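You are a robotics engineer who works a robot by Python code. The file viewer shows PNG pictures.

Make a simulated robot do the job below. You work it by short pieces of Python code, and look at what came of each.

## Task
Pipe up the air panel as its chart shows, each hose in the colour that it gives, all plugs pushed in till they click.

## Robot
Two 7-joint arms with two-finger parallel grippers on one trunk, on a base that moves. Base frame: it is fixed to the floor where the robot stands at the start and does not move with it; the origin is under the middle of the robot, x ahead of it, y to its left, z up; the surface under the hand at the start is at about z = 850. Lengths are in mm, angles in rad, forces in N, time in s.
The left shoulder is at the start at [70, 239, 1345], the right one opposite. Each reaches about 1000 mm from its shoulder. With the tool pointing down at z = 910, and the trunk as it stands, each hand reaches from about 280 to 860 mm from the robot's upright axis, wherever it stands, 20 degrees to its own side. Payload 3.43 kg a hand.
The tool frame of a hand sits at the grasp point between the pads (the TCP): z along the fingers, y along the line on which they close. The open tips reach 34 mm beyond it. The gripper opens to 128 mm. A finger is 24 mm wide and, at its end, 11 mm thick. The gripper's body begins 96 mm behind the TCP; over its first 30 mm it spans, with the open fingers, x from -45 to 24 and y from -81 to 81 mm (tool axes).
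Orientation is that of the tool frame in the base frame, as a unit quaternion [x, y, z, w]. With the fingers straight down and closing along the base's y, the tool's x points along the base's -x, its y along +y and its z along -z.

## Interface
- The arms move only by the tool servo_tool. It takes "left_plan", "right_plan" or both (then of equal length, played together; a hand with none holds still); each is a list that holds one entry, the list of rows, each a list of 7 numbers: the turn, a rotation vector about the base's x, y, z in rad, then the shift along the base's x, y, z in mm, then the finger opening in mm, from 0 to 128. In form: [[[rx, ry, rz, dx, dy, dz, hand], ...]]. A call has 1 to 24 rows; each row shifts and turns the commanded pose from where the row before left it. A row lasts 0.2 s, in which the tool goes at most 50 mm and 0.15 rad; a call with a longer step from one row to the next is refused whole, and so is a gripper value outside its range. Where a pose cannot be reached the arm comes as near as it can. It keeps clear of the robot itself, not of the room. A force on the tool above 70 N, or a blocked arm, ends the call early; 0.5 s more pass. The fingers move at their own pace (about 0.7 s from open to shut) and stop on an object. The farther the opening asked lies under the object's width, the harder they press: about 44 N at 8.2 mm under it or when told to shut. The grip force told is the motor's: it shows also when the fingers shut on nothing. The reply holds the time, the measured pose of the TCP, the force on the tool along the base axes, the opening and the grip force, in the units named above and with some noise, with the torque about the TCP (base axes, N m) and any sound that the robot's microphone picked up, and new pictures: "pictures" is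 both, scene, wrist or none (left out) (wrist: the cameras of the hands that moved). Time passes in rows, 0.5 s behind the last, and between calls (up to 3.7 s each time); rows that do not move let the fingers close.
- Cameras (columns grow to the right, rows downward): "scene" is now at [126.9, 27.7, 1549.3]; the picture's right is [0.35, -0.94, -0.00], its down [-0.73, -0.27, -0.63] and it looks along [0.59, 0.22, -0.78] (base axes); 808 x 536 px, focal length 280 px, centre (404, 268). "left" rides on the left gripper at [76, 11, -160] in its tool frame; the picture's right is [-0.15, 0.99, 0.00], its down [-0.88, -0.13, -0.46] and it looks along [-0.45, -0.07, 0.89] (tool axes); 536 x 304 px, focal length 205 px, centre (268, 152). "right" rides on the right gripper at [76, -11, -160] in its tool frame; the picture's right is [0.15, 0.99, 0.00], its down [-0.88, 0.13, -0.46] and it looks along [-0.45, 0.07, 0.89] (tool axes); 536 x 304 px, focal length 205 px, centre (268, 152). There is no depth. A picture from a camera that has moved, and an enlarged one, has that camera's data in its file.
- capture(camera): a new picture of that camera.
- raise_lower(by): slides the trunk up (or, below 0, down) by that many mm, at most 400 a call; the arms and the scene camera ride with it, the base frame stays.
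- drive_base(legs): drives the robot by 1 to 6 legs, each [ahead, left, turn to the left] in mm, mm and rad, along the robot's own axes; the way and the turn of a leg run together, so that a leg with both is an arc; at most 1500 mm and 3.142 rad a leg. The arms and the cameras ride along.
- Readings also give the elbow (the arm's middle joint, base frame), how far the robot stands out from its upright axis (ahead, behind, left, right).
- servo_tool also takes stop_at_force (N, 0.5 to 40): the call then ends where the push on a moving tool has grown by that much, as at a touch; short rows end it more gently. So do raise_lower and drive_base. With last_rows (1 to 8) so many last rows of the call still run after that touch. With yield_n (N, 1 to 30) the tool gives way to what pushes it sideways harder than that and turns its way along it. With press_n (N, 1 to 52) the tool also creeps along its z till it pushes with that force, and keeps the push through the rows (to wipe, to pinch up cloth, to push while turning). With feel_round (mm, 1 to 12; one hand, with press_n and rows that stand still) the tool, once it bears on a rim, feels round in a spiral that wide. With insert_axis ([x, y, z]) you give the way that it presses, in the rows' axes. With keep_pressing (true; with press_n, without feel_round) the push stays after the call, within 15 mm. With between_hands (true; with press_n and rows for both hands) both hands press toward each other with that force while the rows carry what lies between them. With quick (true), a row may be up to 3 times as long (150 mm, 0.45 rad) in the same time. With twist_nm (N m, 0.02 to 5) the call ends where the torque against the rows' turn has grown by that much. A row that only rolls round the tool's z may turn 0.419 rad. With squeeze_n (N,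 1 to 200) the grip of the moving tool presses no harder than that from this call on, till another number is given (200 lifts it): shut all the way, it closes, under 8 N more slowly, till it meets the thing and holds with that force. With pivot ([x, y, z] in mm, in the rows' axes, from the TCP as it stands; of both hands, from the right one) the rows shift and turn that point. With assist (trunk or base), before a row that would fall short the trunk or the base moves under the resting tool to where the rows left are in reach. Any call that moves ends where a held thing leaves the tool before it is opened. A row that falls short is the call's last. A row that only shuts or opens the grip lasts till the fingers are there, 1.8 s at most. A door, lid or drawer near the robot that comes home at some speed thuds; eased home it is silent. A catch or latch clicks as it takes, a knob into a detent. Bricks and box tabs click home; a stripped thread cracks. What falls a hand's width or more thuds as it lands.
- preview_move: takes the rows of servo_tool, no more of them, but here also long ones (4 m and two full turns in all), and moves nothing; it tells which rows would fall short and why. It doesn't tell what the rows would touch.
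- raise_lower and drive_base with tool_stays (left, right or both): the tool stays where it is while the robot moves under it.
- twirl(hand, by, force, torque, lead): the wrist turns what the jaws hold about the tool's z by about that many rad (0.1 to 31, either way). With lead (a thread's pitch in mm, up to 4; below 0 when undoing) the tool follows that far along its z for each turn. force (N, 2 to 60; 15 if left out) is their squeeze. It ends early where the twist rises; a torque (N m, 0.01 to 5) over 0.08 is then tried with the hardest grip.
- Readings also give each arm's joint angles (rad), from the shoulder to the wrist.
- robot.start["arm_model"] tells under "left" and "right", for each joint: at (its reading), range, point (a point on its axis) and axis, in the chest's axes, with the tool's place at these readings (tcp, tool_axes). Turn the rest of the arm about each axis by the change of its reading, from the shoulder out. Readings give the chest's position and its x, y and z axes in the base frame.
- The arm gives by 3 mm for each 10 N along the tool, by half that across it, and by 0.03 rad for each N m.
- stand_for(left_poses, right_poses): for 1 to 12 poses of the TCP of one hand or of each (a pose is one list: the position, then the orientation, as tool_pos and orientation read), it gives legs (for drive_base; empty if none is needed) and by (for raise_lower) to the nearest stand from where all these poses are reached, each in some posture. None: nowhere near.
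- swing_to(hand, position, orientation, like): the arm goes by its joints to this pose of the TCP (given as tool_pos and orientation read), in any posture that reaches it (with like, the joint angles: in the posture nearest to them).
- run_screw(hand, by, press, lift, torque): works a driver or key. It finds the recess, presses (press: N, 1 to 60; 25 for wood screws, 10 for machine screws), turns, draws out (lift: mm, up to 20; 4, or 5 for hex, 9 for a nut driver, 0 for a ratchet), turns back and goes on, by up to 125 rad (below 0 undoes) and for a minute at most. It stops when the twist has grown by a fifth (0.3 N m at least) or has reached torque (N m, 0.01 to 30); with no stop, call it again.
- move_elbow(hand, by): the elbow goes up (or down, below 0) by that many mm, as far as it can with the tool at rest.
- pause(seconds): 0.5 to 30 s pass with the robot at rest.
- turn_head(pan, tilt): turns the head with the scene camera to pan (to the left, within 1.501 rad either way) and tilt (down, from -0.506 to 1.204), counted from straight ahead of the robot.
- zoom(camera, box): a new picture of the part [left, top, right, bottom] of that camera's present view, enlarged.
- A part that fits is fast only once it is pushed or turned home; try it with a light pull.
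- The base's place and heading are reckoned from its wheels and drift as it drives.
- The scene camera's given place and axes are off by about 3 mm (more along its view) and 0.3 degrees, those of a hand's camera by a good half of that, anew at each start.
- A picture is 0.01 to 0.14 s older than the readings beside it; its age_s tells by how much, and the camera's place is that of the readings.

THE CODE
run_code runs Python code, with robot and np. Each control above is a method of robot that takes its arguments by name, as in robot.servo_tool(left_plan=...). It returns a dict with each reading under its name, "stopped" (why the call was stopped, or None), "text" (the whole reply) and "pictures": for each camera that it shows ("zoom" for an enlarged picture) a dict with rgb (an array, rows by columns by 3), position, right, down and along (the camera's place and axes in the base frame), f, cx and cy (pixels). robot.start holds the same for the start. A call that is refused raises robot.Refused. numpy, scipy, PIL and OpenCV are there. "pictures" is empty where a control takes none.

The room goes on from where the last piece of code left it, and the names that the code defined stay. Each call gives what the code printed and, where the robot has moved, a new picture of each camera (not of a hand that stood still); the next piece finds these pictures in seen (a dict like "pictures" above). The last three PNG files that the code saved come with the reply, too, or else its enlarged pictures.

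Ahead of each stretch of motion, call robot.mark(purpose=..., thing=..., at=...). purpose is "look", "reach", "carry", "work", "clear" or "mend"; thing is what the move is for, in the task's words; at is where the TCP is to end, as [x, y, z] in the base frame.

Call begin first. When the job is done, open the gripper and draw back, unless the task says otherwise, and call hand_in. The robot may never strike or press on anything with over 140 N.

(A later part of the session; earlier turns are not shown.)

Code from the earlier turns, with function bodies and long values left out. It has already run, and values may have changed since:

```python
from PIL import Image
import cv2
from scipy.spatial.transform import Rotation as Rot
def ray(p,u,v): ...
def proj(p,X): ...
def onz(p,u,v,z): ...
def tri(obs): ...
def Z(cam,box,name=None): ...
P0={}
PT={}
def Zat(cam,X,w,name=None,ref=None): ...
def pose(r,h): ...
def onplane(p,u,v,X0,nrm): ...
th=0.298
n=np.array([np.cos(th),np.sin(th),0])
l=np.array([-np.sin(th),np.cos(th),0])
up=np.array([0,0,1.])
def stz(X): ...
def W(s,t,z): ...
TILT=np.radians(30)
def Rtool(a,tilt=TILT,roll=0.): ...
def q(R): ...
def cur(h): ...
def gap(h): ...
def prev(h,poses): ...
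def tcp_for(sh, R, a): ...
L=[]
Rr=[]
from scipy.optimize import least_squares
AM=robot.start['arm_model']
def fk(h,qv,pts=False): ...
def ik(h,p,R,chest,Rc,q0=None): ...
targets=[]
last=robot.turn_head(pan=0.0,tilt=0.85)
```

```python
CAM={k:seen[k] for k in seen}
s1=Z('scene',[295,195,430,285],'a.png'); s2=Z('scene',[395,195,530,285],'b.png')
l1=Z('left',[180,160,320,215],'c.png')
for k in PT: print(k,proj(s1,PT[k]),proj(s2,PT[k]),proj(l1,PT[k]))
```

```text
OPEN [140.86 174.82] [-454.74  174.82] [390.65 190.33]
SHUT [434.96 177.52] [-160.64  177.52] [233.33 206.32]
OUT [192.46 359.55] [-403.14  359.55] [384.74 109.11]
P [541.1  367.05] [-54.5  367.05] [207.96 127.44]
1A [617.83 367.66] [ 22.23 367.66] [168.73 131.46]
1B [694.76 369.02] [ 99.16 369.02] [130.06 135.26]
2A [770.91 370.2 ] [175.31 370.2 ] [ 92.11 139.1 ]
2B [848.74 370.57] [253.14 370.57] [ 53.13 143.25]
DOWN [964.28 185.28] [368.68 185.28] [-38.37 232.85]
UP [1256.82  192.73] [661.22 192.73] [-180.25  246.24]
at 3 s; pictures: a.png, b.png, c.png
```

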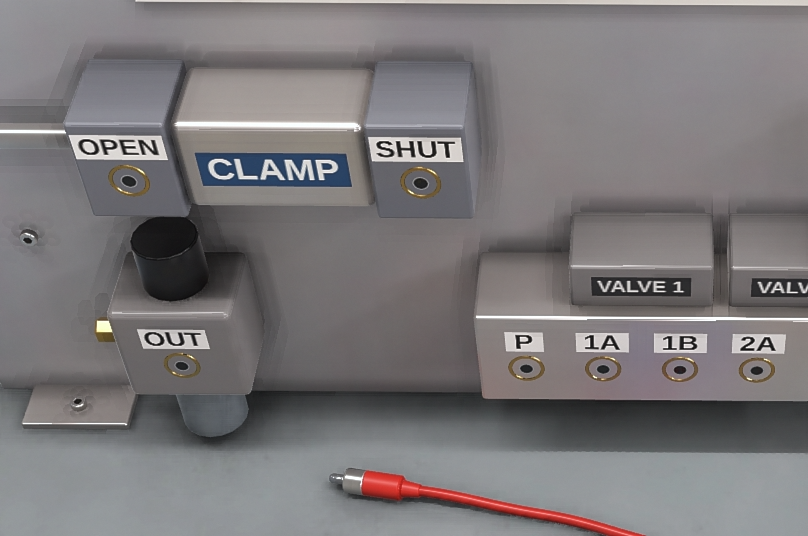

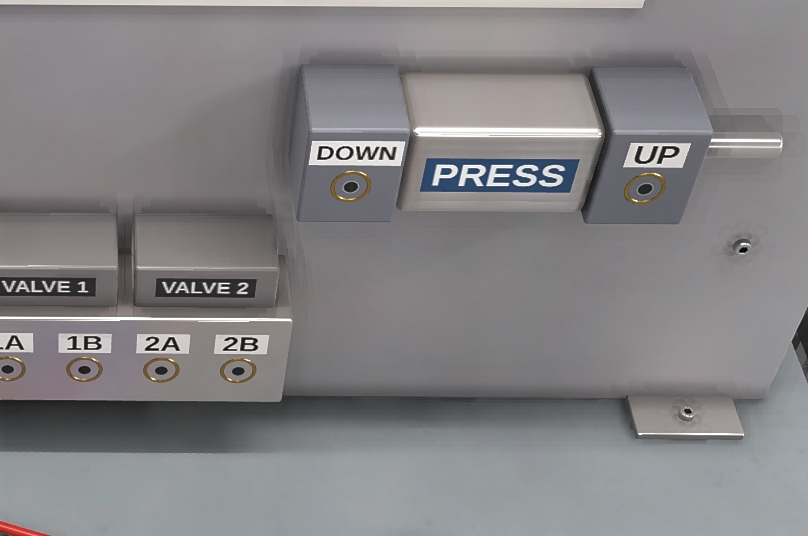

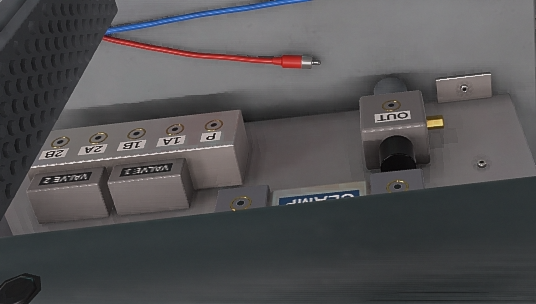

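```python
def hole(p,u,v,rad):
    g=p['rgb'].astype(float).mean(2);H,Wd=g.shape
    yy,xx=np.mgrid[:H,:Wd]
    gs=cv2.GaussianBlur(g,(0,0),max(rad/5,.8))
    m=(xx-u)**2+(yy-v)**2<rad**2
    i=np.argmin(np.where(m,gs,999));v0,u0=divmod(i,Wd)
    m=(xx-u0)**2+(yy-v0)**2<(rad*1.2)**2
    lo=gs[v0,u0];hi=np.percentile(g[m],65)
    b=((g<(lo+hi)/2)&m).astype(np.uint8)
    _,lab=cv2.connectedComponents(b);b=lab==lab[v0,u0]
    return xx[b].mean()+.5,yy[b].mean()+.5,int(b.sum())
r1=Z('right',[185,125,345,185],'a.png')
g={'OPEN':[(s1,129,181),(l1,398,185)],'SHUT':[(s1,421,183),(l1,241,203)],'OUT':[(s1,182,365),(l1,391,105)],
'P':[(s1,526,368),(l1,214,124)],'1A':[(s1,603,369),(l1,175,128)],'1B':[(s1,680,370),(l1,137,133)],'2A':[(s1,757,370),(l1,98,137)],'2B':[(s2,238,371),(l1,60,141)]}
PN={}
for k,o in g.items():
    oo=[(p,*hole(p,u,v,10 if p is not l1 else 4)[:2]) for p,u,v in o]
    X,e=tri(oo);PN[k]=X;print(k,stz(X),e,stz(PT[k]))
for k in PT: print(k,proj(r1,PT[k]+7*l))
```

```text
OPEN [ 699.54  234.76 1041.32] [0.1, 0.1] [ 699.8   228.44 1044.97]
SHUT [ 697.34   97.34 1044.37] [0.27, 0.27] [ 698.53   90.74 1046.69]
OUT [699.64 236.8  915.14] [0.16, 0.16] [699.5  230.03 920.53]
P [697.35  55.27 919.32] [0.03, 0.03] [701.71  48.01 916.23]
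1A [697.1   15.25 920.02] [0.0, 0.0] [700.13   7.7  918.26]
1B [696.72 -24.72 920.77] [0.03, 0.03] [699.19 -32.46 919.05]
2A [696.46 -64.64 921.49] [0.09, 0.09] [698.46 -72.07 919.75]
2B [ 695.81 -104.41  922.54] [0.06, 0.06] [ 697.06 -112.25  921.79]
OPEN [587.54 187.16]
SHUT [451.75 166.57]
OUT [545.31 131.21]
P [388.42 107.38]
1A [353.87 101.43]
1B [318.79  95.5 ]
2A [283.81  89.72]
2B [247.99  83.71]
DOWN [197.79 127.63]
UP [ 51.42 106.3 ]
at 3 s; pictures: a.png
```

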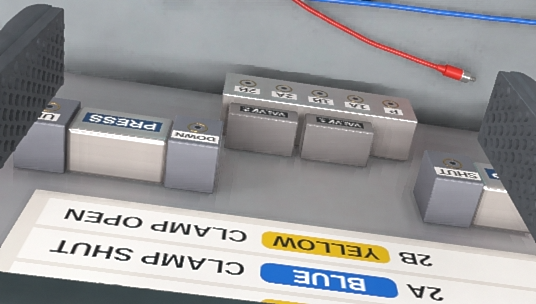

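```python
from scipy.optimize import minimize
def cmask(rgb,c):
    f=rgb.astype(np.float32);r,g,b=f[...,0],f[...,1],f[...,2]
    if c=='B': s=(b-r)/(b+r+20)
    elif c=='Y': s=(np.minimum(r,g*1.2)-b)/(r+b+20)
    else: s=(r-g)/(r+g+20)
    return np.clip((s-0.12)/0.16,0,1)
ANG=np.linspace(0,2*np.pi,32,endpoint=False)
PIECES=[(-45,-33,3.7,5.2,1),(-33,-11,7.5,7.5,1),(-11,0,7.5,7.5,0),(0,10,2,1.6,0)]
def ring(sh,a,x,r):
    e1=np.cross(a,[0.01,0.02,1]);e1/=np.linalg.norm(e1);e2=np.cross(a,e1)
    return sh+a*x+r*(np.outer(np.cos(ANG),e1)+np.outer(np.sin(ANG),e2))
def hull(p,sh,a,pc):
    uv=proj(p,np.r_[ring(sh,a,pc[0],pc[2]),ring(sh,a,pc[1],pc[3])])-.5
    return cv2.convexHull(np.round(uv*16).astype(np.int32))
def render(p,sh,a):
    im=np.zeros(p['rgb'].shape[:2],np.uint8);c=(p['position']-sh)@a
    for pc in sorted(PIECES,key=lambda pc:-max(pc[0]-c,c-pc[1],0)):
        cv2.fillConvexPoly(im,hull(p,sh,a,pc),255*pc[4],cv2.LINE_8,4)
    return im.astype(np.float32)/255
def overlay(p,sh,a,im=None):
    im=p['rgb'].copy() if im is None else im
    for pc in PIECES: cv2.polylines(im,[hull(p,sh,a,pc)],True,(0,255,0),1,cv2.LINE_AA,4)
    return im
def adir(y,pitch=0): return np.array([np.cos(y)*np.cos(pitch),np.sin(y)*np.cos(pitch),np.sin(pitch)])
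ZP=857.5
def coarse(p,sh,a,c):
    m=cmask(p['rgb'],c);d=cv2.distanceTransform((m>.5).astype(np.uint8),cv2.DIST_L2,5)
    u,v=proj(p,sh-22*a);sc_=p['f']/((sh-p['position'])@p['along'])
    yy,xx=np.mgrid[:m.shape[0],:m.shape[1]];d=d*((xx-u)**2+(yy-v)**2<(25*sc_)**2)
    b=d>.8*d.max();return onz(p,xx[b].mean(),yy[b].mean(),sh[2])+22*a
def fitplug(pics,sh,a,c,freez=False,co=True):
    sh=np.array(sh,float)
    if co: sh=coarse(pics[0],sh,a,c)
    ms=[cmask(p['rgb'],c) for p in pics];y0=np.arctan2(a[1],a[0])
    def un(x): 
        aa=adir(y0+x[2]/25);return sh-22*a+22*aa+np.array([x[0],x[1],x[3] if freez else 0]),aa
    def cost(x):
        s,aa=un(x);return sum(np.abs(render(p,s,aa)-m).sum()/(p['f']/((sh-p['position'])@p['along']))**2 for p,m in zip(pics,ms))
    x=np.zeros(4 if freez else 3)
    for sz in (3,1,.5):
        r=minimize(cost,x,method='Nelder-Mead',options=dict(initial_simplex=np.r_[[x],x+sz*np.eye(len(x))],xatol=.03,fatol=.05));x=r.x
    return un(x)
def hd(a): return np.degrees(np.arctan2(a@l,a@n))
PL={};tiles=[]
for k,X in P0.items():
    a=l if k.endswith('l') else -l
    X=X+7*l;X[2]=ZP
    p=Zat('scene',X,50,ref=CAM['scene'])
    sh,a=fitplug([p],X+22*a,a,k[0]);PL[k]=(sh,a);print(k,stz(sh),round(hd(a),1))
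    tiles.append(cv2.resize(overlay(p,sh,a)[118:418,104:704],(400,200)))
Image.fromarray(np.vstack([np.hstack(tiles[i:i+2]) for i in range(0,10,2)])).save('a.png')
for k,(p,u,v) in {'OPEN':(s1,129,181),'SHUT':(s1,421,183),'DOWN':(s2,350,186),'UP':(s2,645,188)}.items():
    print(k,stz(onz(p,*hole(p,u,v,10)[:2],1045)))
for k in ['OUT','P','1A','1B','2A','2B']:
    p,u,v=g[k][0];print(k,stz(onz(p,*hole(p,u,v,10)[:2],920)))
```

```text
R_l [670.45 154.24 857.5 ] 82.0
R_r [ 501.64 -389.62  857.5 ] -97.6
B1_l [582.28 350.83 857.5 ] 93.7
B1_r [ 627.96 -221.08  857.5 ] -79.6
Y1_l [550.32 335.8  857.5 ] 85.7
Y1_r [ 512.31 -237.18  857.5 ] -94.0
Y2_l [417.67 363.21 857.5 ] 91.0
Y2_r [ 422.39 -210.91  857.5 ] -89.0
B2_l [336.43 175.91 857.5 ] 91.2
B2_r [ 351.51 -398.39  857.5 ] -87.2
OPEN [ 695.1   232.94 1045.  ]
SHUT [ 696.22   97.27 1045.  ]
DOWN [ 698.45 -146.46 1045.  ]
UP [ 699.69 -282.49 1045.  ]
OUT [695.27 234.8  920.  ]
P [696.74  55.18 920.  ]
1A [697.13  15.25 920.  ]
1B [697.48 -24.74 920.  ]
2A [697.75 -64.7  920.  ]
2B [ 698.14 -104.72  920.  ]
at 3 s; pictures: a.png
```

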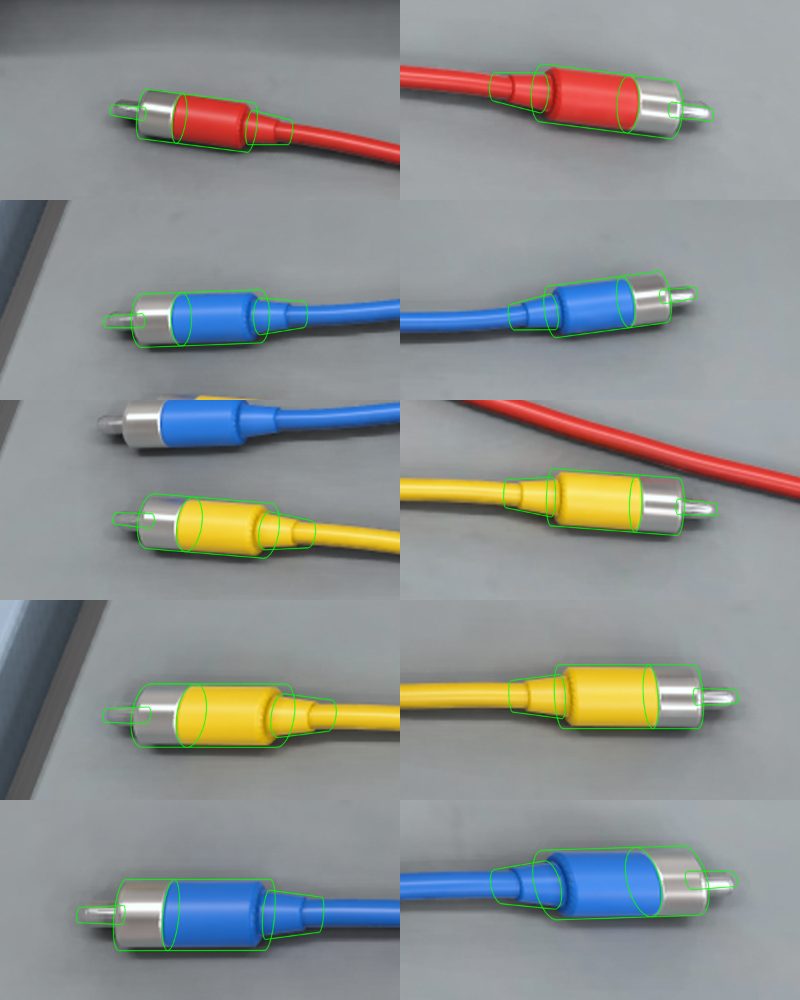

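```python
from scipy.interpolate import PchipInterpolator, CubicSpline
from scipy.spatial.transform import Slerp
th=0.306
n=np.array([np.cos(th),np.sin(th),0]);l=np.array([-np.sin(th),np.cos(th),0])
r=robot.capture(camera='right');print(r.keys())
for i in range(4):
    r=robot.capture(camera='right');print(r.get('right_tool_pos'),r.get('right_orientation'),r['pictures']['right']['position'],r['pictures']['right']['along']*100)
def plan(way,v=42,w=0.13,ramp=2.0,nmin=2,start=None):
    # way: {hand:[(p,R,gap),...]} same number of points for each hand
    pts={h:[(start[h] if start else (*cur(h),GAP[h]))]+list(ws) for h,ws in way.items()}
    m=len(next(iter(pts.values())))
    seg=np.array([max(max(np.linalg.norm(P[i+1][0]-P[i][0])/v,Rot.from_matrix(P[i+1][1]@P[i][1].T).magnitude()/w,.3) for P in pts.values()) for i in range(m-1)])
    T=np.r_[0,np.cumsum(seg)];N=max(int(np.ceil(T[-1]+ramp)),nmin)
    while True:
        k=np.arange(N)+.5;vel=np.minimum(1,np.minimum(k,N-k)/max(ramp,.1));u=np.r_[0,np.cumsum(vel)];u=np.minimum(u*T[-1]/u[-1],T[-1])
        out={};ok=True;paths={}
        for h,P in pts.items():
            B=np.c_[n,l,up]
            X=PchipInterpolator(T,np.array([p[0] for p in P])@B)(u)@B.T
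            Rs=Slerp(T,Rot.from_matrix([p[1] for p in P]))(u)
            G=np.interp(u,T,[p[2] for p in P])
            rows=np.c_[(Rs[1:]*Rs[:-1].inv()).as_rotvec(),np.diff(X,axis=0),G[1:]]
            if np.linalg.norm(rows[:,:3],axis=1).max()>.148 or np.linalg.norm(rows[:,3:6],axis=1).max()>49: ok=False
            out[h]=rows;paths[h]=(X,Rs)
        if ok: return out
        N+=1
GAP={'left':128,'right':128}
def rep(r,hs=('left','right')):
    print('t',r['clock'],'stopped',r['stopped'])
    for h in hs:
        p,R=pose(r,h);F=np.array(r[h+'_ft_force'])
        print(' ',h,'stz',stz(p),'F',stz(F),'T',stz(np.array(r[h+'_ft_torque'])),'gap',r[h+'_finger_gap'],'grip',r[h+'_gripper_force'],'q',np.array(r[h+'_joint angles']),'elbow',stz(np.array(r[h+'_elbow'])).round())
    known=('clock','left_','right_','trunk travel','robot x','stands out','chest','head pan')
    for ln in r['text'].split('\n'):
        if not ln.startswith(known): print('  >>',ln)
def send(rows,**kw):
    global last
    N=len(next(iter(rows.values())));nc=int(np.ceil(N/24));per=int(np.ceil(N/nc))
    for i in range(0,N,per):
        last=robot.servo_tool(**{h+'_plan':[np.array(r[i:i+per]).tolist()] for h,r in rows.items()},**kw)
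        for h,r in rows.items(): GAP[h]=float(r[i:i+per][-1][6])
        if last['stopped']: break
    rep(last,list(rows));return last
def pv(rows):
    N=len(next(iter(rows.values())))
    if N>24:
        rr={}
        for h,r in rows.items():
            k=int(np.ceil(N/24));o=[]
            for i in range(0,N,k):
                Rm=Rot.identity()
                for x in r[i:i+k]: Rm=Rot.from_rotvec(x[:3])*Rm
                o.append([*Rm.as_rotvec(),*r[i:i+k,3:6].sum(0),r[i:i+k][-1,6]])
            rr[h]=np.array(o)
        rows=rr
    t=robot.preview_move(**{h+'_plan':[r.tolist()] for h,r in rows.items()})['text'];print(N,'rows:',t);return t.startswith('every row')
def grasp_pose(k,dz=0.):
    sh,a=PL[k];R=Rtool(a);return tcp_for(sh,R,a)+dz*up,R
pL,RL=grasp_pose('B1_l');pR,RR=grasp_pose('B1_r')
rows=plan({'left':[(pL+55*up,RL,40)],'right':[(pR+55*up-45*n,RR,40)]})
pv(rows)
```

```text
dict_keys(['stopped', 'text', 'taken', 'pictures'])
None None [ 426.8    8.5 1623.4] [ 40.65  19.97 -89.16]
None None [ 426.8    8.5 1623.4] [ 40.65  19.97 -89.16]
None None [ 426.8    8.5 1623.4] [ 40.65  19.97 -89.16]
None None [ 426.8    8.5 1623.4] [ 40.65  19.97 -89.16]
16 rows: every row is in reach
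at 3 s; pictures: scene
```

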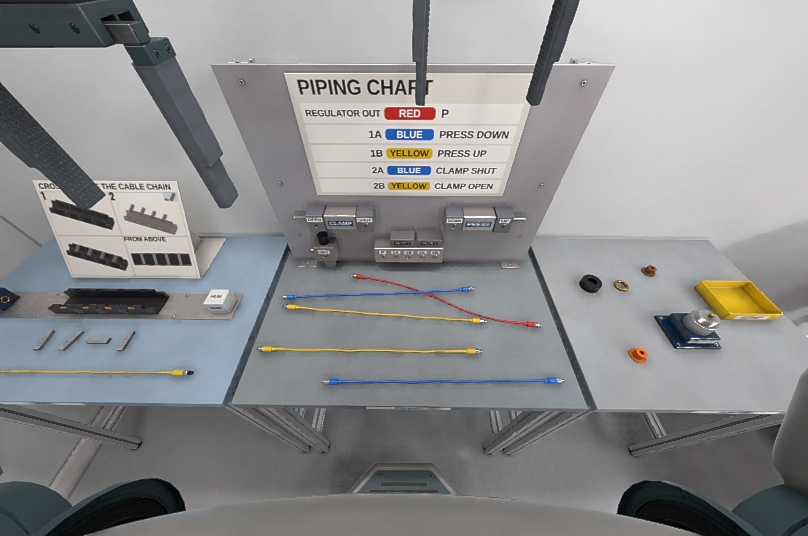

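```python
robot.mark(purpose='reach',thing='both plugs of the far blue hose',at=list(map(float,pL)))
rows=plan({'left':[(pL+55*up,RL,22)],'right':[(pR+55*up-45*n,RR,28)]})
r=send(rows)
```

```text
t 7.9 stopped None
  left stz [584.01 313.64 942.2 ] F [ 0.12  0.38 -0.9 ] T [-0.03  0.03  0.02] gap 22.0 grip 0.1 q [ 1.48  0.6  -1.96  1.6  -1.91  1.6  -0.43] elbow [ 400.  437. 1295.]
  right stz [ 573.18 -193.03  943.9 ] F [-0.51  0.06  0.5 ] T [-0.02  0.02  0.01] gap 28.2 grip 0.0 q [ 1.64  0.24 -2.23  1.64 -1.73  1.43 -0.29] elbow [ 462. -335. 1354.]
  >> left joints allow a turn about the tool's z of: [2.618, -3.665]
  >> right joints allow a turn about the tool's z of: [3.316, -2.618]
at 8 s; pictures: scene, right, left
```

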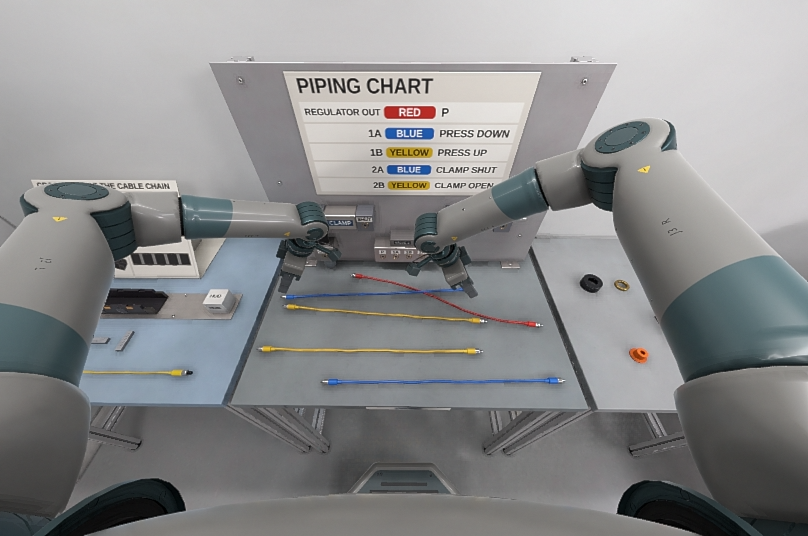

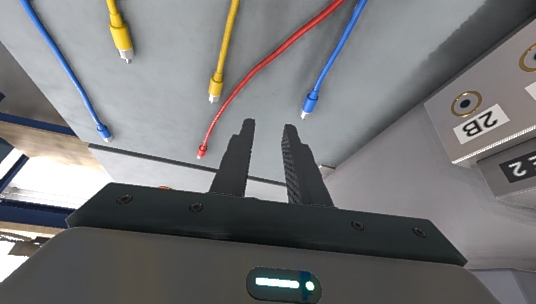

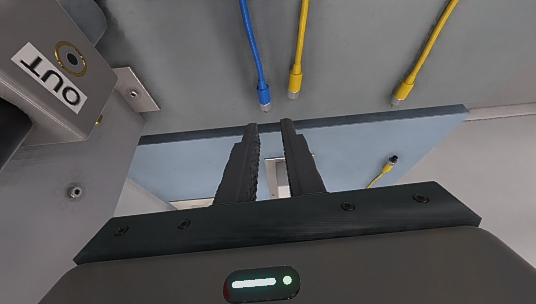

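```python
CAM={k:seen[k] for k in seen}
zl=Zat('left',PL['B1_l'][0]-20*PL['B1_l'][1],90,ref=CAM['left'])
zr=Zat('right',PL['B1_r'][0]-20*PL['B1_r'][1],90,ref=CAM['right'])
o=[]
for k,p in (('B1_l',zl),('B1_r',zr)):
    sh,a=fitplug([p],*PL[k],'B');print(k,stz(sh),hd(a),stz(PL[k][0]),hd(PL[k][1]));o.append(overlay(p,sh,a))
    PL[k+'w']=(sh,a)
Image.fromarray(np.hstack(o)).save('a.png')
hr=Z('scene',[380,195,520,305],'b.png');hl=Z('scene',[240,190,380,305],'c.png')
```

```text
B1_l [582.02 347.8  857.5 ] 92.60056142605538 [585.07 346.16 857.5 ] 93.29101427177882
B1_r [ 626.97 -227.32  857.5 ] -80.97508953546766 [ 626.17 -226.09  857.5 ] -80.04884264498253
at 8 s; pictures: a.png, b.png, c.png
```

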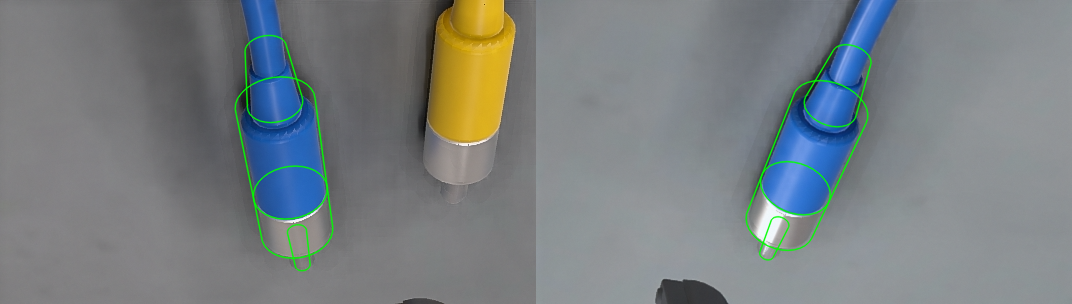

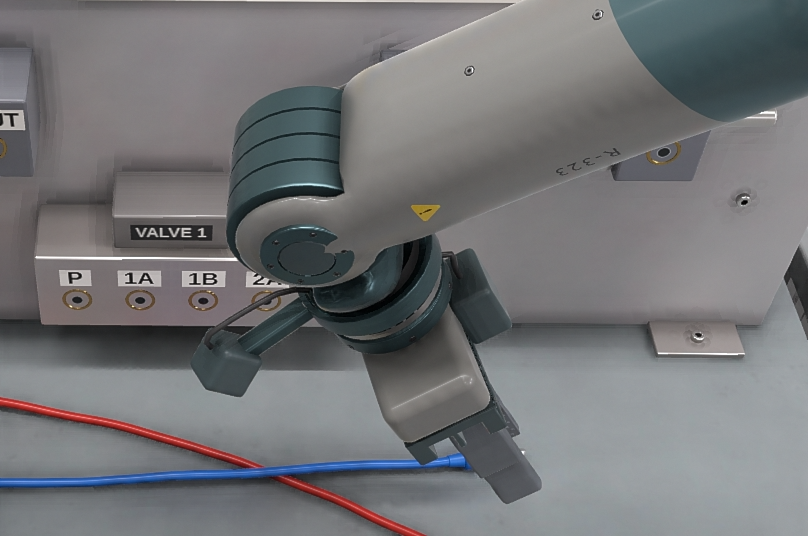

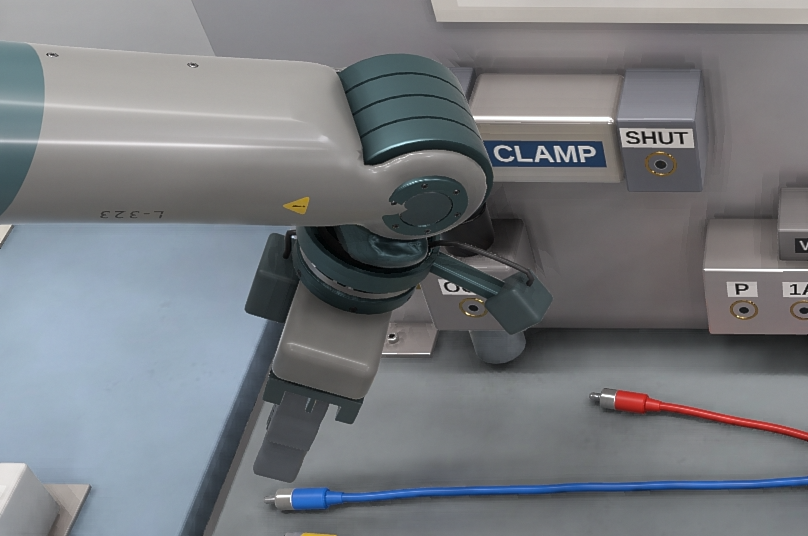

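```python
p,R=cur('right')
for uv in [(110,183),(430,220),(66,222),(466,264),(40,250),(500,290)]:
    X=onplane(CAM['right'],*uv,p+24*R[:,0],R[:,0]);print(uv,R.T@(X-p))
# scene view of body end corners: intersect with x=+-24 planes
for uv,x in [((407,443),24),((495,403),-24),((421,466),24)]:
    for y in (-70,-62,62,70):
        X=onplane(hr,*uv,p+y*R[:,1],R[:,1]);print(uv,y,R.T@(X-p))
# refine plug model on the left blue and yellow plugs
sB=Zat('scene',PL['B2_l'][0]-20*l,40,ref=CAM['scene'])
def setmodel(r,Lm,Lc,Lr,r1,r2):
    global PIECES
    PIECES=[(-Lr,-Lc,r2,r1,1),(-Lc,-Lc+1.2,r-1.2,r,1),(-Lc+1.2,-Lm,r,r,1),(-Lm,0,r,r,0),(0,9,2,1.6,0)]
views=[(zl,PL['B1_lw'],'B'),(zr,PL['B1_rw'],'B'),(sB,PL['B2_l'],'B')]
ms=[cmask(p['rgb'],c) for p,_,c in views]
def cost(x):
    setmodel(x[0],10.5,x[1],x[2],x[3],x[4]);tot=0
    for i,((p,(sh,a),c),m) in enumerate(zip(views,ms)):
        d=x[5+3*i:8+3*i];aa=adir(np.arctan2(a[1],a[0])+d[2]/25);s=sh-22*a+22*aa+np.array([d[0],d[1],0])
        im=render(p,s,aa)
        hs=np.zeros(im.shape,np.uint8);cv2.fillConvexPoly(hs,hull(p,s,aa,(-60,-40,3,3)),1,8,4)
        tot+=np.abs(np.maximum(im,hs)-m).sum()/(p['f']/((sh-p['position'])@p['along']))**2
    return tot
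x=np.r_[7.2,31,42,5,3.7,np.zeros(9)]
for it in range(3):
    r_=minimize(cost,x,method='Nelder-Mead',options=dict(initial_simplex=np.r_[[x],x+.7*np.eye(len(x))],xatol=.03,fatol=.05,maxfev=1200));x=r_.x
print(x);cost(x);o=[]
for i,(p,(sh,a),c) in enumerate(views):
    d=x[5+3*i:8+3*i];aa=adir(np.arctan2(a[1],a[0])+d[2]/25);s=sh-22*a+22*aa+np.array([d[0],d[1],0]);o.append(overlay(p,s,aa))
Image.fromarray(np.hstack(o[:2])).save('a.png');Image.fromarray(o[2]).save('b.png')
```

```text
(110, 183) [ 24.   -61.7  -99.18]
(430, 220) [ 24.    61.77 -99.57]
(66, 222) [  24.    -61.41 -117.7 ]
(466, 264) [  24.     59.69 -118.53]
(40, 250) [  24.    -60.12 -126.49]
(500, 290) [  24.     63.16 -126.11]
(407, 443) -70 [  21.03  -70.   -128.89]
(407, 443) -62 [  23.45  -62.   -117.49]
(407, 443) 62 [61.03 62.   59.24]
(407, 443) 70 [63.45 70.   70.64]
(495, 403) -70 [ -23.25  -70.   -128.11]
(495, 403) -62 [ -21.8   -62.   -116.69]
(495, 403) 62 [ 0.73 62.   60.31]
(495, 403) 70 [ 2.18 70.   71.73]
(421, 466) -70 [  22.95  -70.   -106.87]
(421, 466) -62 [ 25.41 -62.   -94.98]
(421, 466) 62 [63.65 62.   89.24]
(421, 466) 70 [ 66.11  70.   101.13]
[ 6.88 31.46 42.39  4.74  3.37 -0.18  0.25 -0.05 -0.   -0.21 -0.02  0.11 -0.24  0.17]
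at 8 s; pictures: a.png, b.png
```

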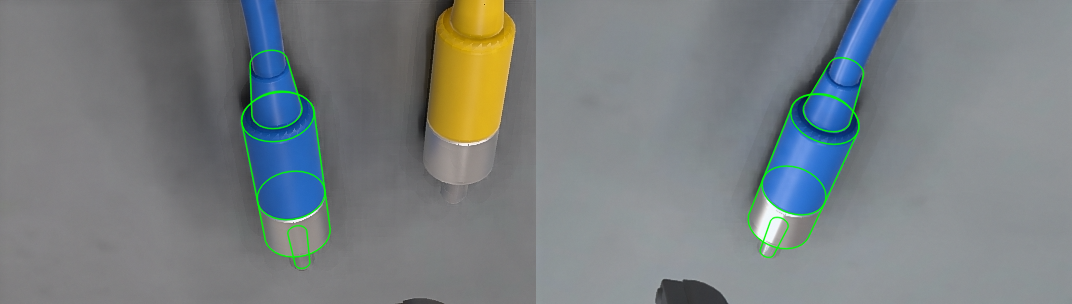

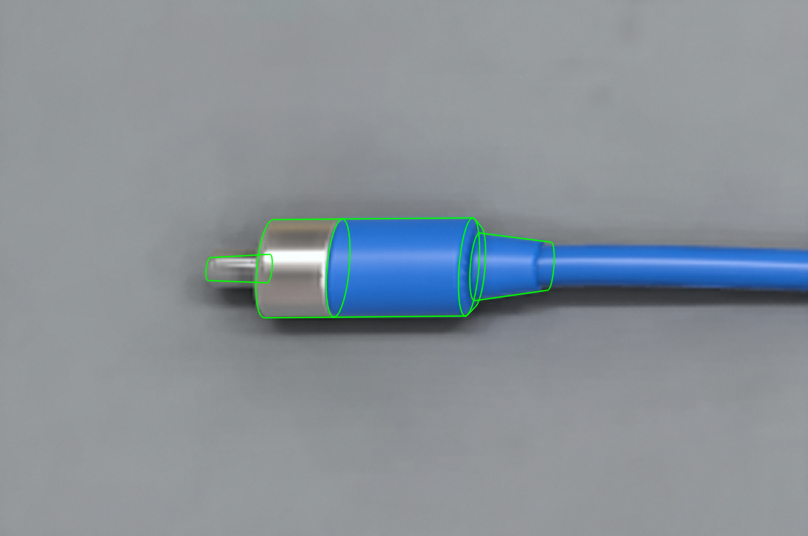

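```python
setmodel(7,10.5,31.5,42.4,4.75,3.4);ZP=857.0
for k,p in (('B1_l',zl),('B1_r',zr)):
    sh,a=PL[k+'w'];sh=sh.copy();sh[2]=ZP
    PL[k]=fitplug([p],sh,a,'B');print(k,stz(PL[k][0]),hd(PL[k][1]))
pL,RL=grasp_pose('B1_l');pR,RR=grasp_pose('B1_r')
rows=plan({'left':[(pL+25*up,RL,22),(pL+5*up,RL,22)],'right':[(pR+25*up-3*n,RR,26),(pR+5*up,RR,26)]},v=20)
pv(rows);r=send(rows)
```

```text
B1_l [581.98 348.39 857.  ] 92.49783547366987
B1_r [ 627.   -227.79  857.  ] -81.16237924150721
6 rows: every row is in reach
t 9.6 stopped None
  left stz [583.83 315.06 894.7 ] F [-0.2   0.69 -0.2 ] T [-0.    0.02 -0.02] gap 22.0 grip 0.0 q [ 1.4   0.58 -1.98  1.53 -1.96  1.53 -0.45] elbow [ 403.  428. 1269.]
  right stz [ 624.23 -193.75  892.1 ] F [-1.01 -0.21  0.2 ] T [-0.03 -0.    0.  ] gap 27.1 grip 0.0 q [ 1.5   0.2  -2.18  1.37 -1.79  1.4  -0.44] elbow [ 464. -316. 1296.]
  >> left joints allow a turn about the tool's z of: [2.618, -3.84]
  >> right joints allow a turn about the tool's z of: [3.84, -2.443]
at 10 s; pictures: scene, right, left
```

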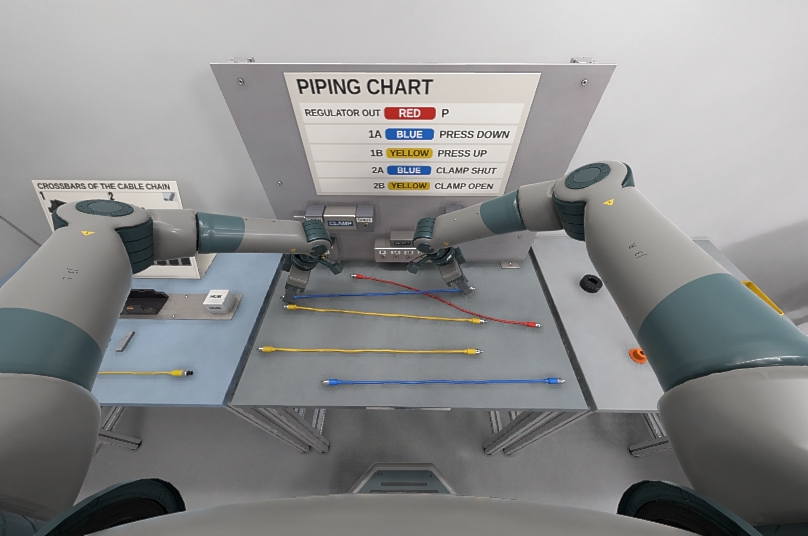

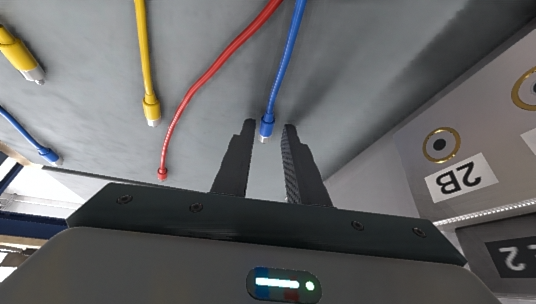

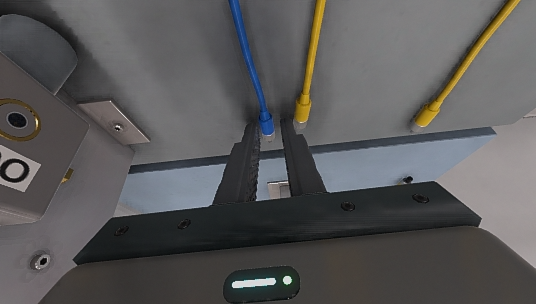

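```python
CAM={k:seen[k] for k in seen}
for h in ('left','right'):
    for r_ in (robot.start,last):
        p,R=pose(r_,h);c=(r_['pictures'] if r_ is robot.start else CAM)[h]
        print(h,R.T@(c['position']-p),(R.T@c['along']*1000).round(),(R.T@c['right']*1000).round())
zl2=Z('left',[223,103,313,154]);zr2=Z('right',[223,103,313,154]);o=[]
for k,p,p0,h in (('B1_l',zl2,zl,'left'),('B1_r',zr2,zr,'right')):
    sh,a=fitplug([p],*PL[k],'B');P_,R_=cur(h);print(k,stz(sh),hd(a),'tool',R_.T@(sh-P_),R_.T@a);o.append(overlay(p,sh,a))
    sh,a=fitplug([p,p0],sh,a,'B',freez=True,co=False);print(k,stz(sh),hd(a))
Image.fromarray(np.hstack(o)).save('a.png')
```

```text
left [  76.68   10.93 -161.62] [-452.  -66.  889.] [-148.  989.   -2.]
left [  75.93   11.92 -159.52] [-451.  -67.  890.] [-147.  989.    1.]
right [  73.98  -12.35 -160.5 ] [-450.   67.  890.] [146. 989.  -1.]
right [  75.99  -11.92 -159.77] [-449.   65.  891.] [146. 989.   2.]
B1_l [582.25 348.86 857.  ] 92.37124539932019 tool [-10.63   0.11  49.53] [-0.87 -0.    0.5 ]
B1_l [582.09 347.81 857.71] 92.51218333276559
B1_r [ 626.6  -227.41  857.  ] -81.22401809366254 tool [-11.54  -3.18  47.2 ] [-0.87 -0.01  0.5 ]
B1_r [ 626.57 -226.67  857.61] -81.13693729007599
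at 10 s; pictures: a.png
```

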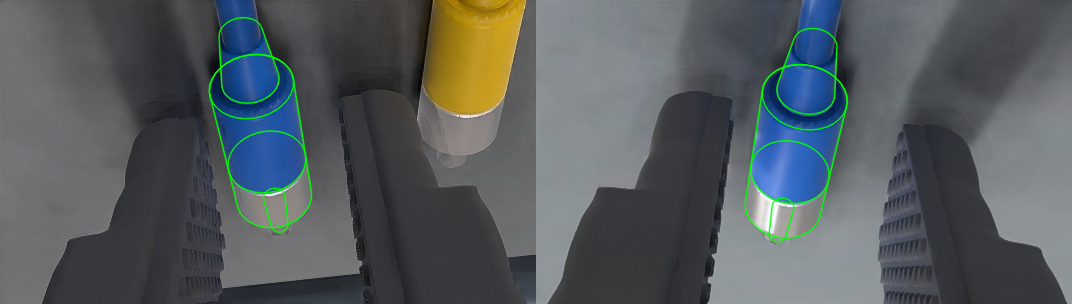

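```python
# the hand camera's pose is read with less noise than the TCP: derive the TCP from it
def mount(h):
    s=1 if h=='left' else -1
    al=np.array([-.451,-.0665*s,.890]);al/=np.linalg.norm(al)
    ri=np.array([-al[1]*-1,-al[0],0.]);ri/=np.linalg.norm(ri)
    return np.array([76,11.2*s,-160.]),np.c_[ri,np.cross(al,ri),al]
print(mount('left'),mount('right'))
def campose(c,h):
    m,M=mount(h);C=np.c_[c['right'],c['down'],c['along']]
    U,_,Vt=np.linalg.svd(C@M.T);R=U@Vt
    return c['position']-R@m,R
def cur(h): return campose(robot.capture(camera=h)['pictures'][h],h)
for h in ('left','right'):
    p,R=cur(h);p2,R2=pose(last,h);print(h,stz(p),stz(p2),Rot.from_matrix(R@R2.T).as_rotvec()*1000)
for k,h,p in (('B1_l','left',zl2),('B1_r','right',zr2)):
    P_,R_=cur(h);PL[k]=fitplug([p],*PL[k],'B');print(R_.T@(PL[k][0]-P_),stz(grasp_pose(k)[0]))
    G=last[h+'_finger_gap']/2
    print([proj(p,P_+R_@np.array([12,y,34])) for y in (-G,G)])
```

```text
(array([  76. ,   11.2, -160. ]), array([[-0.15, -0.88, -0.45],
       [ 0.99, -0.13, -0.07],
       [ 0.  , -0.46,  0.89]])) (array([  76. ,  -11.2, -160. ]), array([[ 0.15, -0.88, -0.45],
       [ 0.99,  0.13,  0.07],
       [ 0.  , -0.46,  0.89]]))
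left [583.24 315.33 894.33] [583.83 315.06 894.7 ] [ 0.07  0.03 -0.96]
right [ 623.26 -193.83  891.58] [ 624.23 -193.75  892.1 ] [ 0.93  2.68 -0.41]
[-10.55  -0.44  49.07] [583.62 315.89 887.3 ]
[array([192.16, 116.44]), array([323.35,  97.87])]
[-11.95  -2.12  46.77] [ 621.56 -194.8   887.3 ]
[array([197.32,  95.7 ]), array([358.95, 118.58])]
at 10 s; pictures: none, as the robot has not moved
```

```python
def row(d=(0,0,0),g=22,rv=(0,0,0)): return [*rv,*d,g]
pl_,Rl_=cur('left');pr_,Rr_=cur('right')
dl=-2.4*Rl_[:,1]+.5*PL['B1_l'][1];dr=-2.4*Rr_[:,1]+.5*PL['B1_r'][1]
r=send({'left':[row(dl-3.5*up,22)],'right':[row(dr-1*up,27)]},stop_at_force=3)
TOUCH={}
for h,g_ in (('left',22),('right',27)):
    r=send({h:[row(-1.5*up,g_)]*6+[row(1.0*up,g_)]},stop_at_force=2.5,last_rows=1)
    print(stz(cur(h)[0]))
```

```text
t 10.3 stopped None
  left stz [589.18 315.05 890.3 ] F [ 0.36 -0.53  0.  ] T [0.01 0.04 0.01] gap 22.0 grip 0.1 q [ 1.4   0.57 -1.98  1.51 -1.96  1.53 -0.45] elbow [ 404.  426. 1266.]
  right stz [ 620.2  -194.89  892.7 ] F [ 0.51 -0.06 -0.1 ] T [-0.   -0.01 -0.02] gap 27.1 grip 0.0 q [ 1.5   0.21 -2.18  1.38 -1.79  1.4  -0.43] elbow [ 462. -320. 1296.]
  >> left joints allow a turn about the tool's z of: [2.618, -3.84]
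  >> right joints allow a turn about the tool's z of: [3.84, -2.443]
t 12.3 stopped None
  left stz [588.1  313.29 885.5 ] F [0.62 0.64 0.1 ] T [ 0.01  0.01 -0.01] gap 22.0 grip 0.0 q [ 1.39  0.56 -1.98  1.5  -1.97  1.52 -0.45] elbow [ 402.  425. 1264.]
  >> left joints allow a turn about the tool's z of: [2.618, -3.84]
  >> a touch in row 6; it went on from row 7
[587.56 314.   886.33]
t 14.7 stopped None
  right stz [ 621.69 -197.14  886.3 ] F [ 0.36 -0.85 -0.4 ] T [-0.03  0.04  0.  ] gap 27.1 grip 0.0 q [ 1.49  0.21 -2.19  1.37 -1.79  1.4  -0.44] elbow [ 463. -319. 1291.]
  >> right joints allow a turn about the tool's z of: [3.84, -2.443]
  >> a touch in row 6; it went on from row 7
[ 622.84 -196.51  887.36]
at 15 s; pictures: scene, right, left
```

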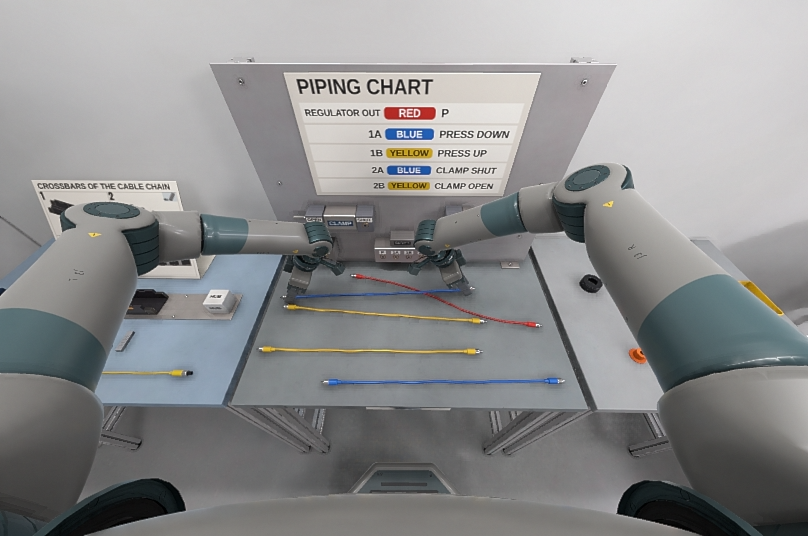

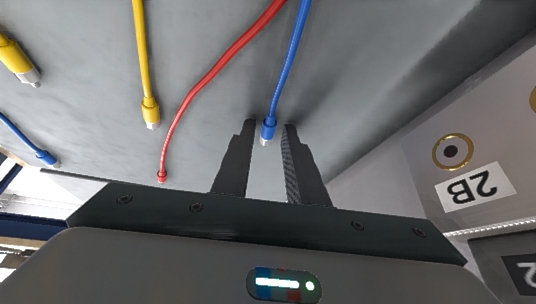

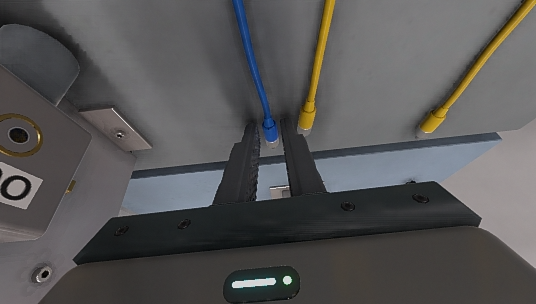

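```python
r=send({'left':[row(g=0)],'right':[row(g=0)]})
BOX=[233,108,303,148]
gl=Z('left',BOX);gr=Z('right',BOX);o=[]
for k,p,h in (('B1_l',gl,'left'),('B1_r',gr,'right')):
    P_,R_=cur(h);sh,a=fitplug([p],*PL[k],'B');print(k,stz(P_),stz(sh),hd(a),'tool',R_.T@(sh-P_),R_.T@a);o.append(np.vstack([p['rgb'],overlay(p,sh,a)]))
Image.fromarray(np.hstack(o)).save('a.png')
```

```text
t 15.2 stopped None
  left stz [588.22 313.36 886.2 ] F [-0.7   0.43  0.7 ] T [0.01 0.01 0.01] gap 12.1 grip 43.8 q [ 1.39  0.56 -1.98  1.5  -1.97  1.52 -0.45] elbow [ 403.  422. 1263.]
  right stz [ 621.94 -196.69  886.5 ] F [ 0.64 -0.31  0.1 ] T [-0.06  0.02  0.01] gap 12.4 grip 44.2 q [ 1.49  0.2  -2.19  1.36 -1.79  1.4  -0.44] elbow [ 463. -322. 1289.]
  >> left joints allow a turn about the tool's z of: [2.618, -3.84]
  >> right joints allow a turn about the tool's z of: [3.84, -2.443]
B1_l [587.16 313.55 886.47] [584.69 348.55 857.  ] 90.76713026405673 tool [-15.76   0.96  43.01] [-0.87 -0.03  0.5 ]
B1_r [ 622.66 -195.94  887.79] [ 629.88 -228.52  857.  ] -78.82979521957631 tool [-13.47   1.84  43.32] [-0.87  0.04  0.5 ]
at 15 s; pictures: scene, right, left, a.png
```

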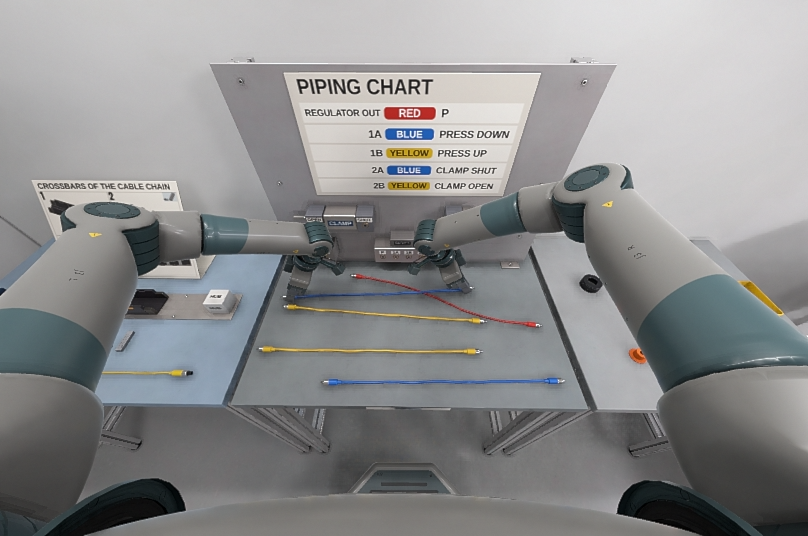

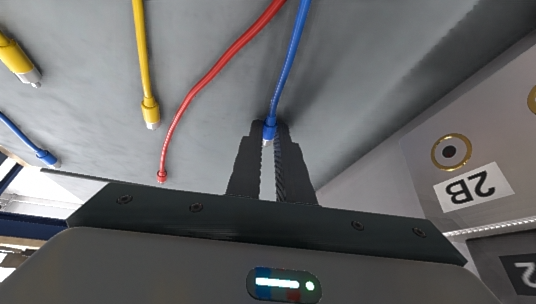

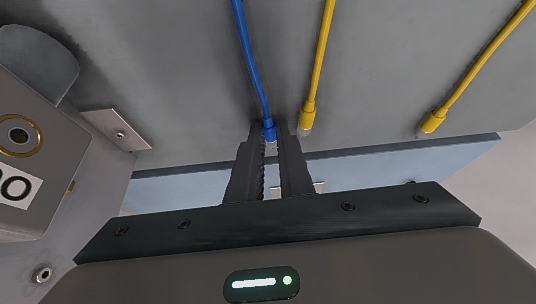

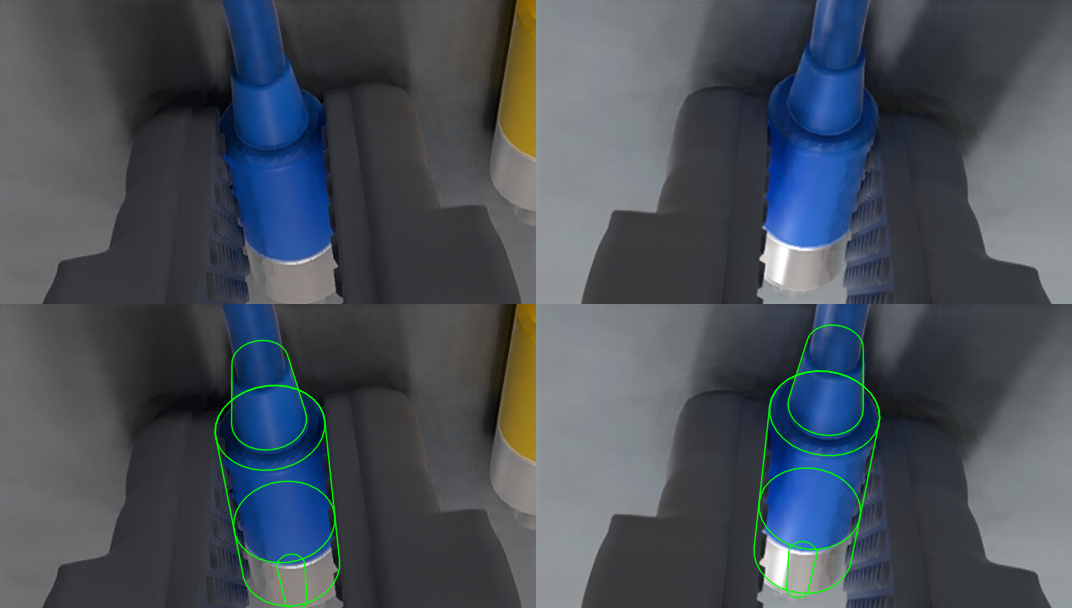

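```python
AT=np.array([-np.cos(TILT),0,np.sin(TILT)])   # plug axis in the tool frame
INH={'left':np.array([-15.5,1.6,43.0]),'right':np.array([-13.5,.6,43.3])}
PORT={k:W(697.3,t,z) for k,(t,z) in dict(OUT=(229.5,920),P=(49.6,920),OPEN=(227.5,1045),SHUT=(91.7,1045),DOWN=(-152,1045),UP=(-288,1045),**{'1A':(9.7,920),'1B':(-30.3,920),'2A':(-70.3,920),'2B':(-110.3,920)}).items()}
def hp(h,s,t,z,yaw=0,roll=0,pitch=0,g=0):
    R=Rtool(adir(th+np.radians(yaw),np.radians(pitch)),roll=np.radians(roll))
    return (W(s,t,z)-R@INH[h],R,g)
way={'left':[hp('left',578,328,930,85),hp('left',575,175,1005,42),hp('left',635,9.7,930,0)],
     'right':[hp('right',612,-226,940,-74),hp('right',598,-200,1035,-38),hp('right',635,-152,1052,0)]}
rows=plan(way,v=34,w=.11)
if pv(rows):
    robot.mark(purpose='carry',thing='blue hose to 1A and PRESS DOWN',at=list(map(float,way['left'][-1][0])))
    r=send(rows)
```

```text
18 rows: every row is in reach
t 20.2 stopped None
  left stz [597.99   6.35 959.  ] F [0.25 0.13 0.6 ] T [-0.03 -0.02 -0.01] gap 12.1 grip 43.8 q [ 1.54  0.28 -2.04  1.84 -2.31  1.2  -1.31] elbow [ 457.  310. 1316.]
  right stz [ 598.52 -153.32 1081.6 ] F [-0.47 -0.17  0.  ] T [0.02 0.02 0.01] gap 12.4 grip 44.4 q [ 1.92  0.49 -2.2   2.08 -2.11  1.06 -1.35] elbow [ 416. -435. 1462.]
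  >> left joints allow a turn about the tool's z of: [2.094, -5.061]
  >> right joints allow a turn about the tool's z of: [5.236, -1.92]
at 20 s; pictures: scene, right, left
```

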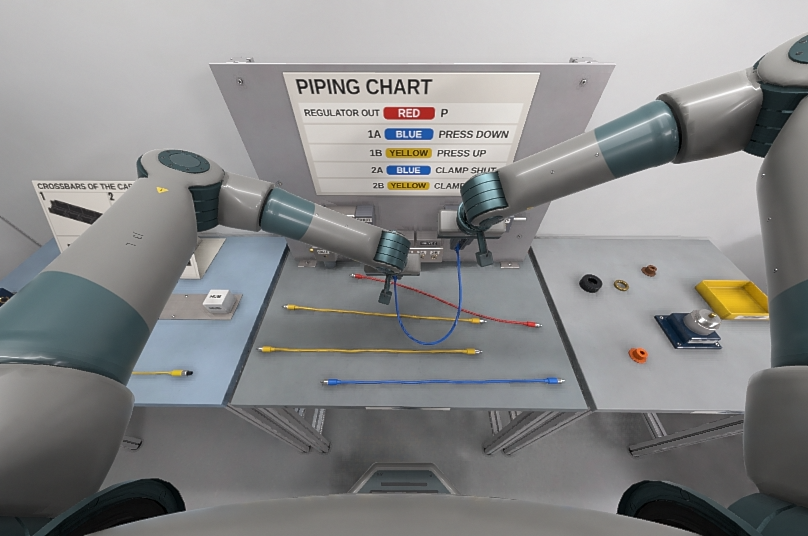

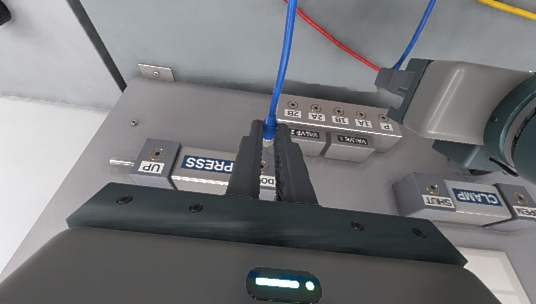

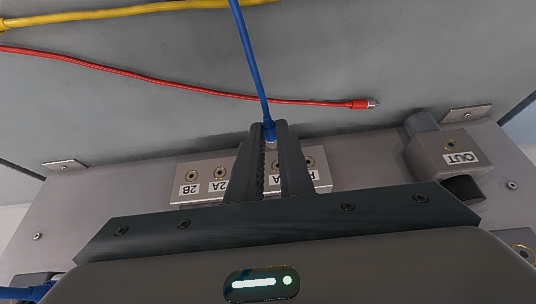

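```python
CAM={k:seen[k] for k in seen}
BOX=[213,112,333,180]
def look(h,box=BOX,port=None):
    p=Z(h,box);P_,R_=cur(h);im=overlay(p,P_+R_@INH[h],R_@AT)
    for k,X in PORT.items():
        u,v=proj(p,X)
        if 0<u<536 and 0<v<304: cv2.drawMarker(im,(int(u),int(v)),(255,0,255),cv2.MARKER_CROSS,10,1)
    return p,np.vstack([p['rgb'],im])
a1,i1=look('left');a2,i2=look('right')
Image.fromarray(np.hstack([i1,i2])).save('a.png')
wl=Z('left',[165,110,345,212],'b.png');wr=Z('right',[330,50,430,140],'c.png')
```

```text
at 20 s; pictures: a.png, b.png, c.png
```

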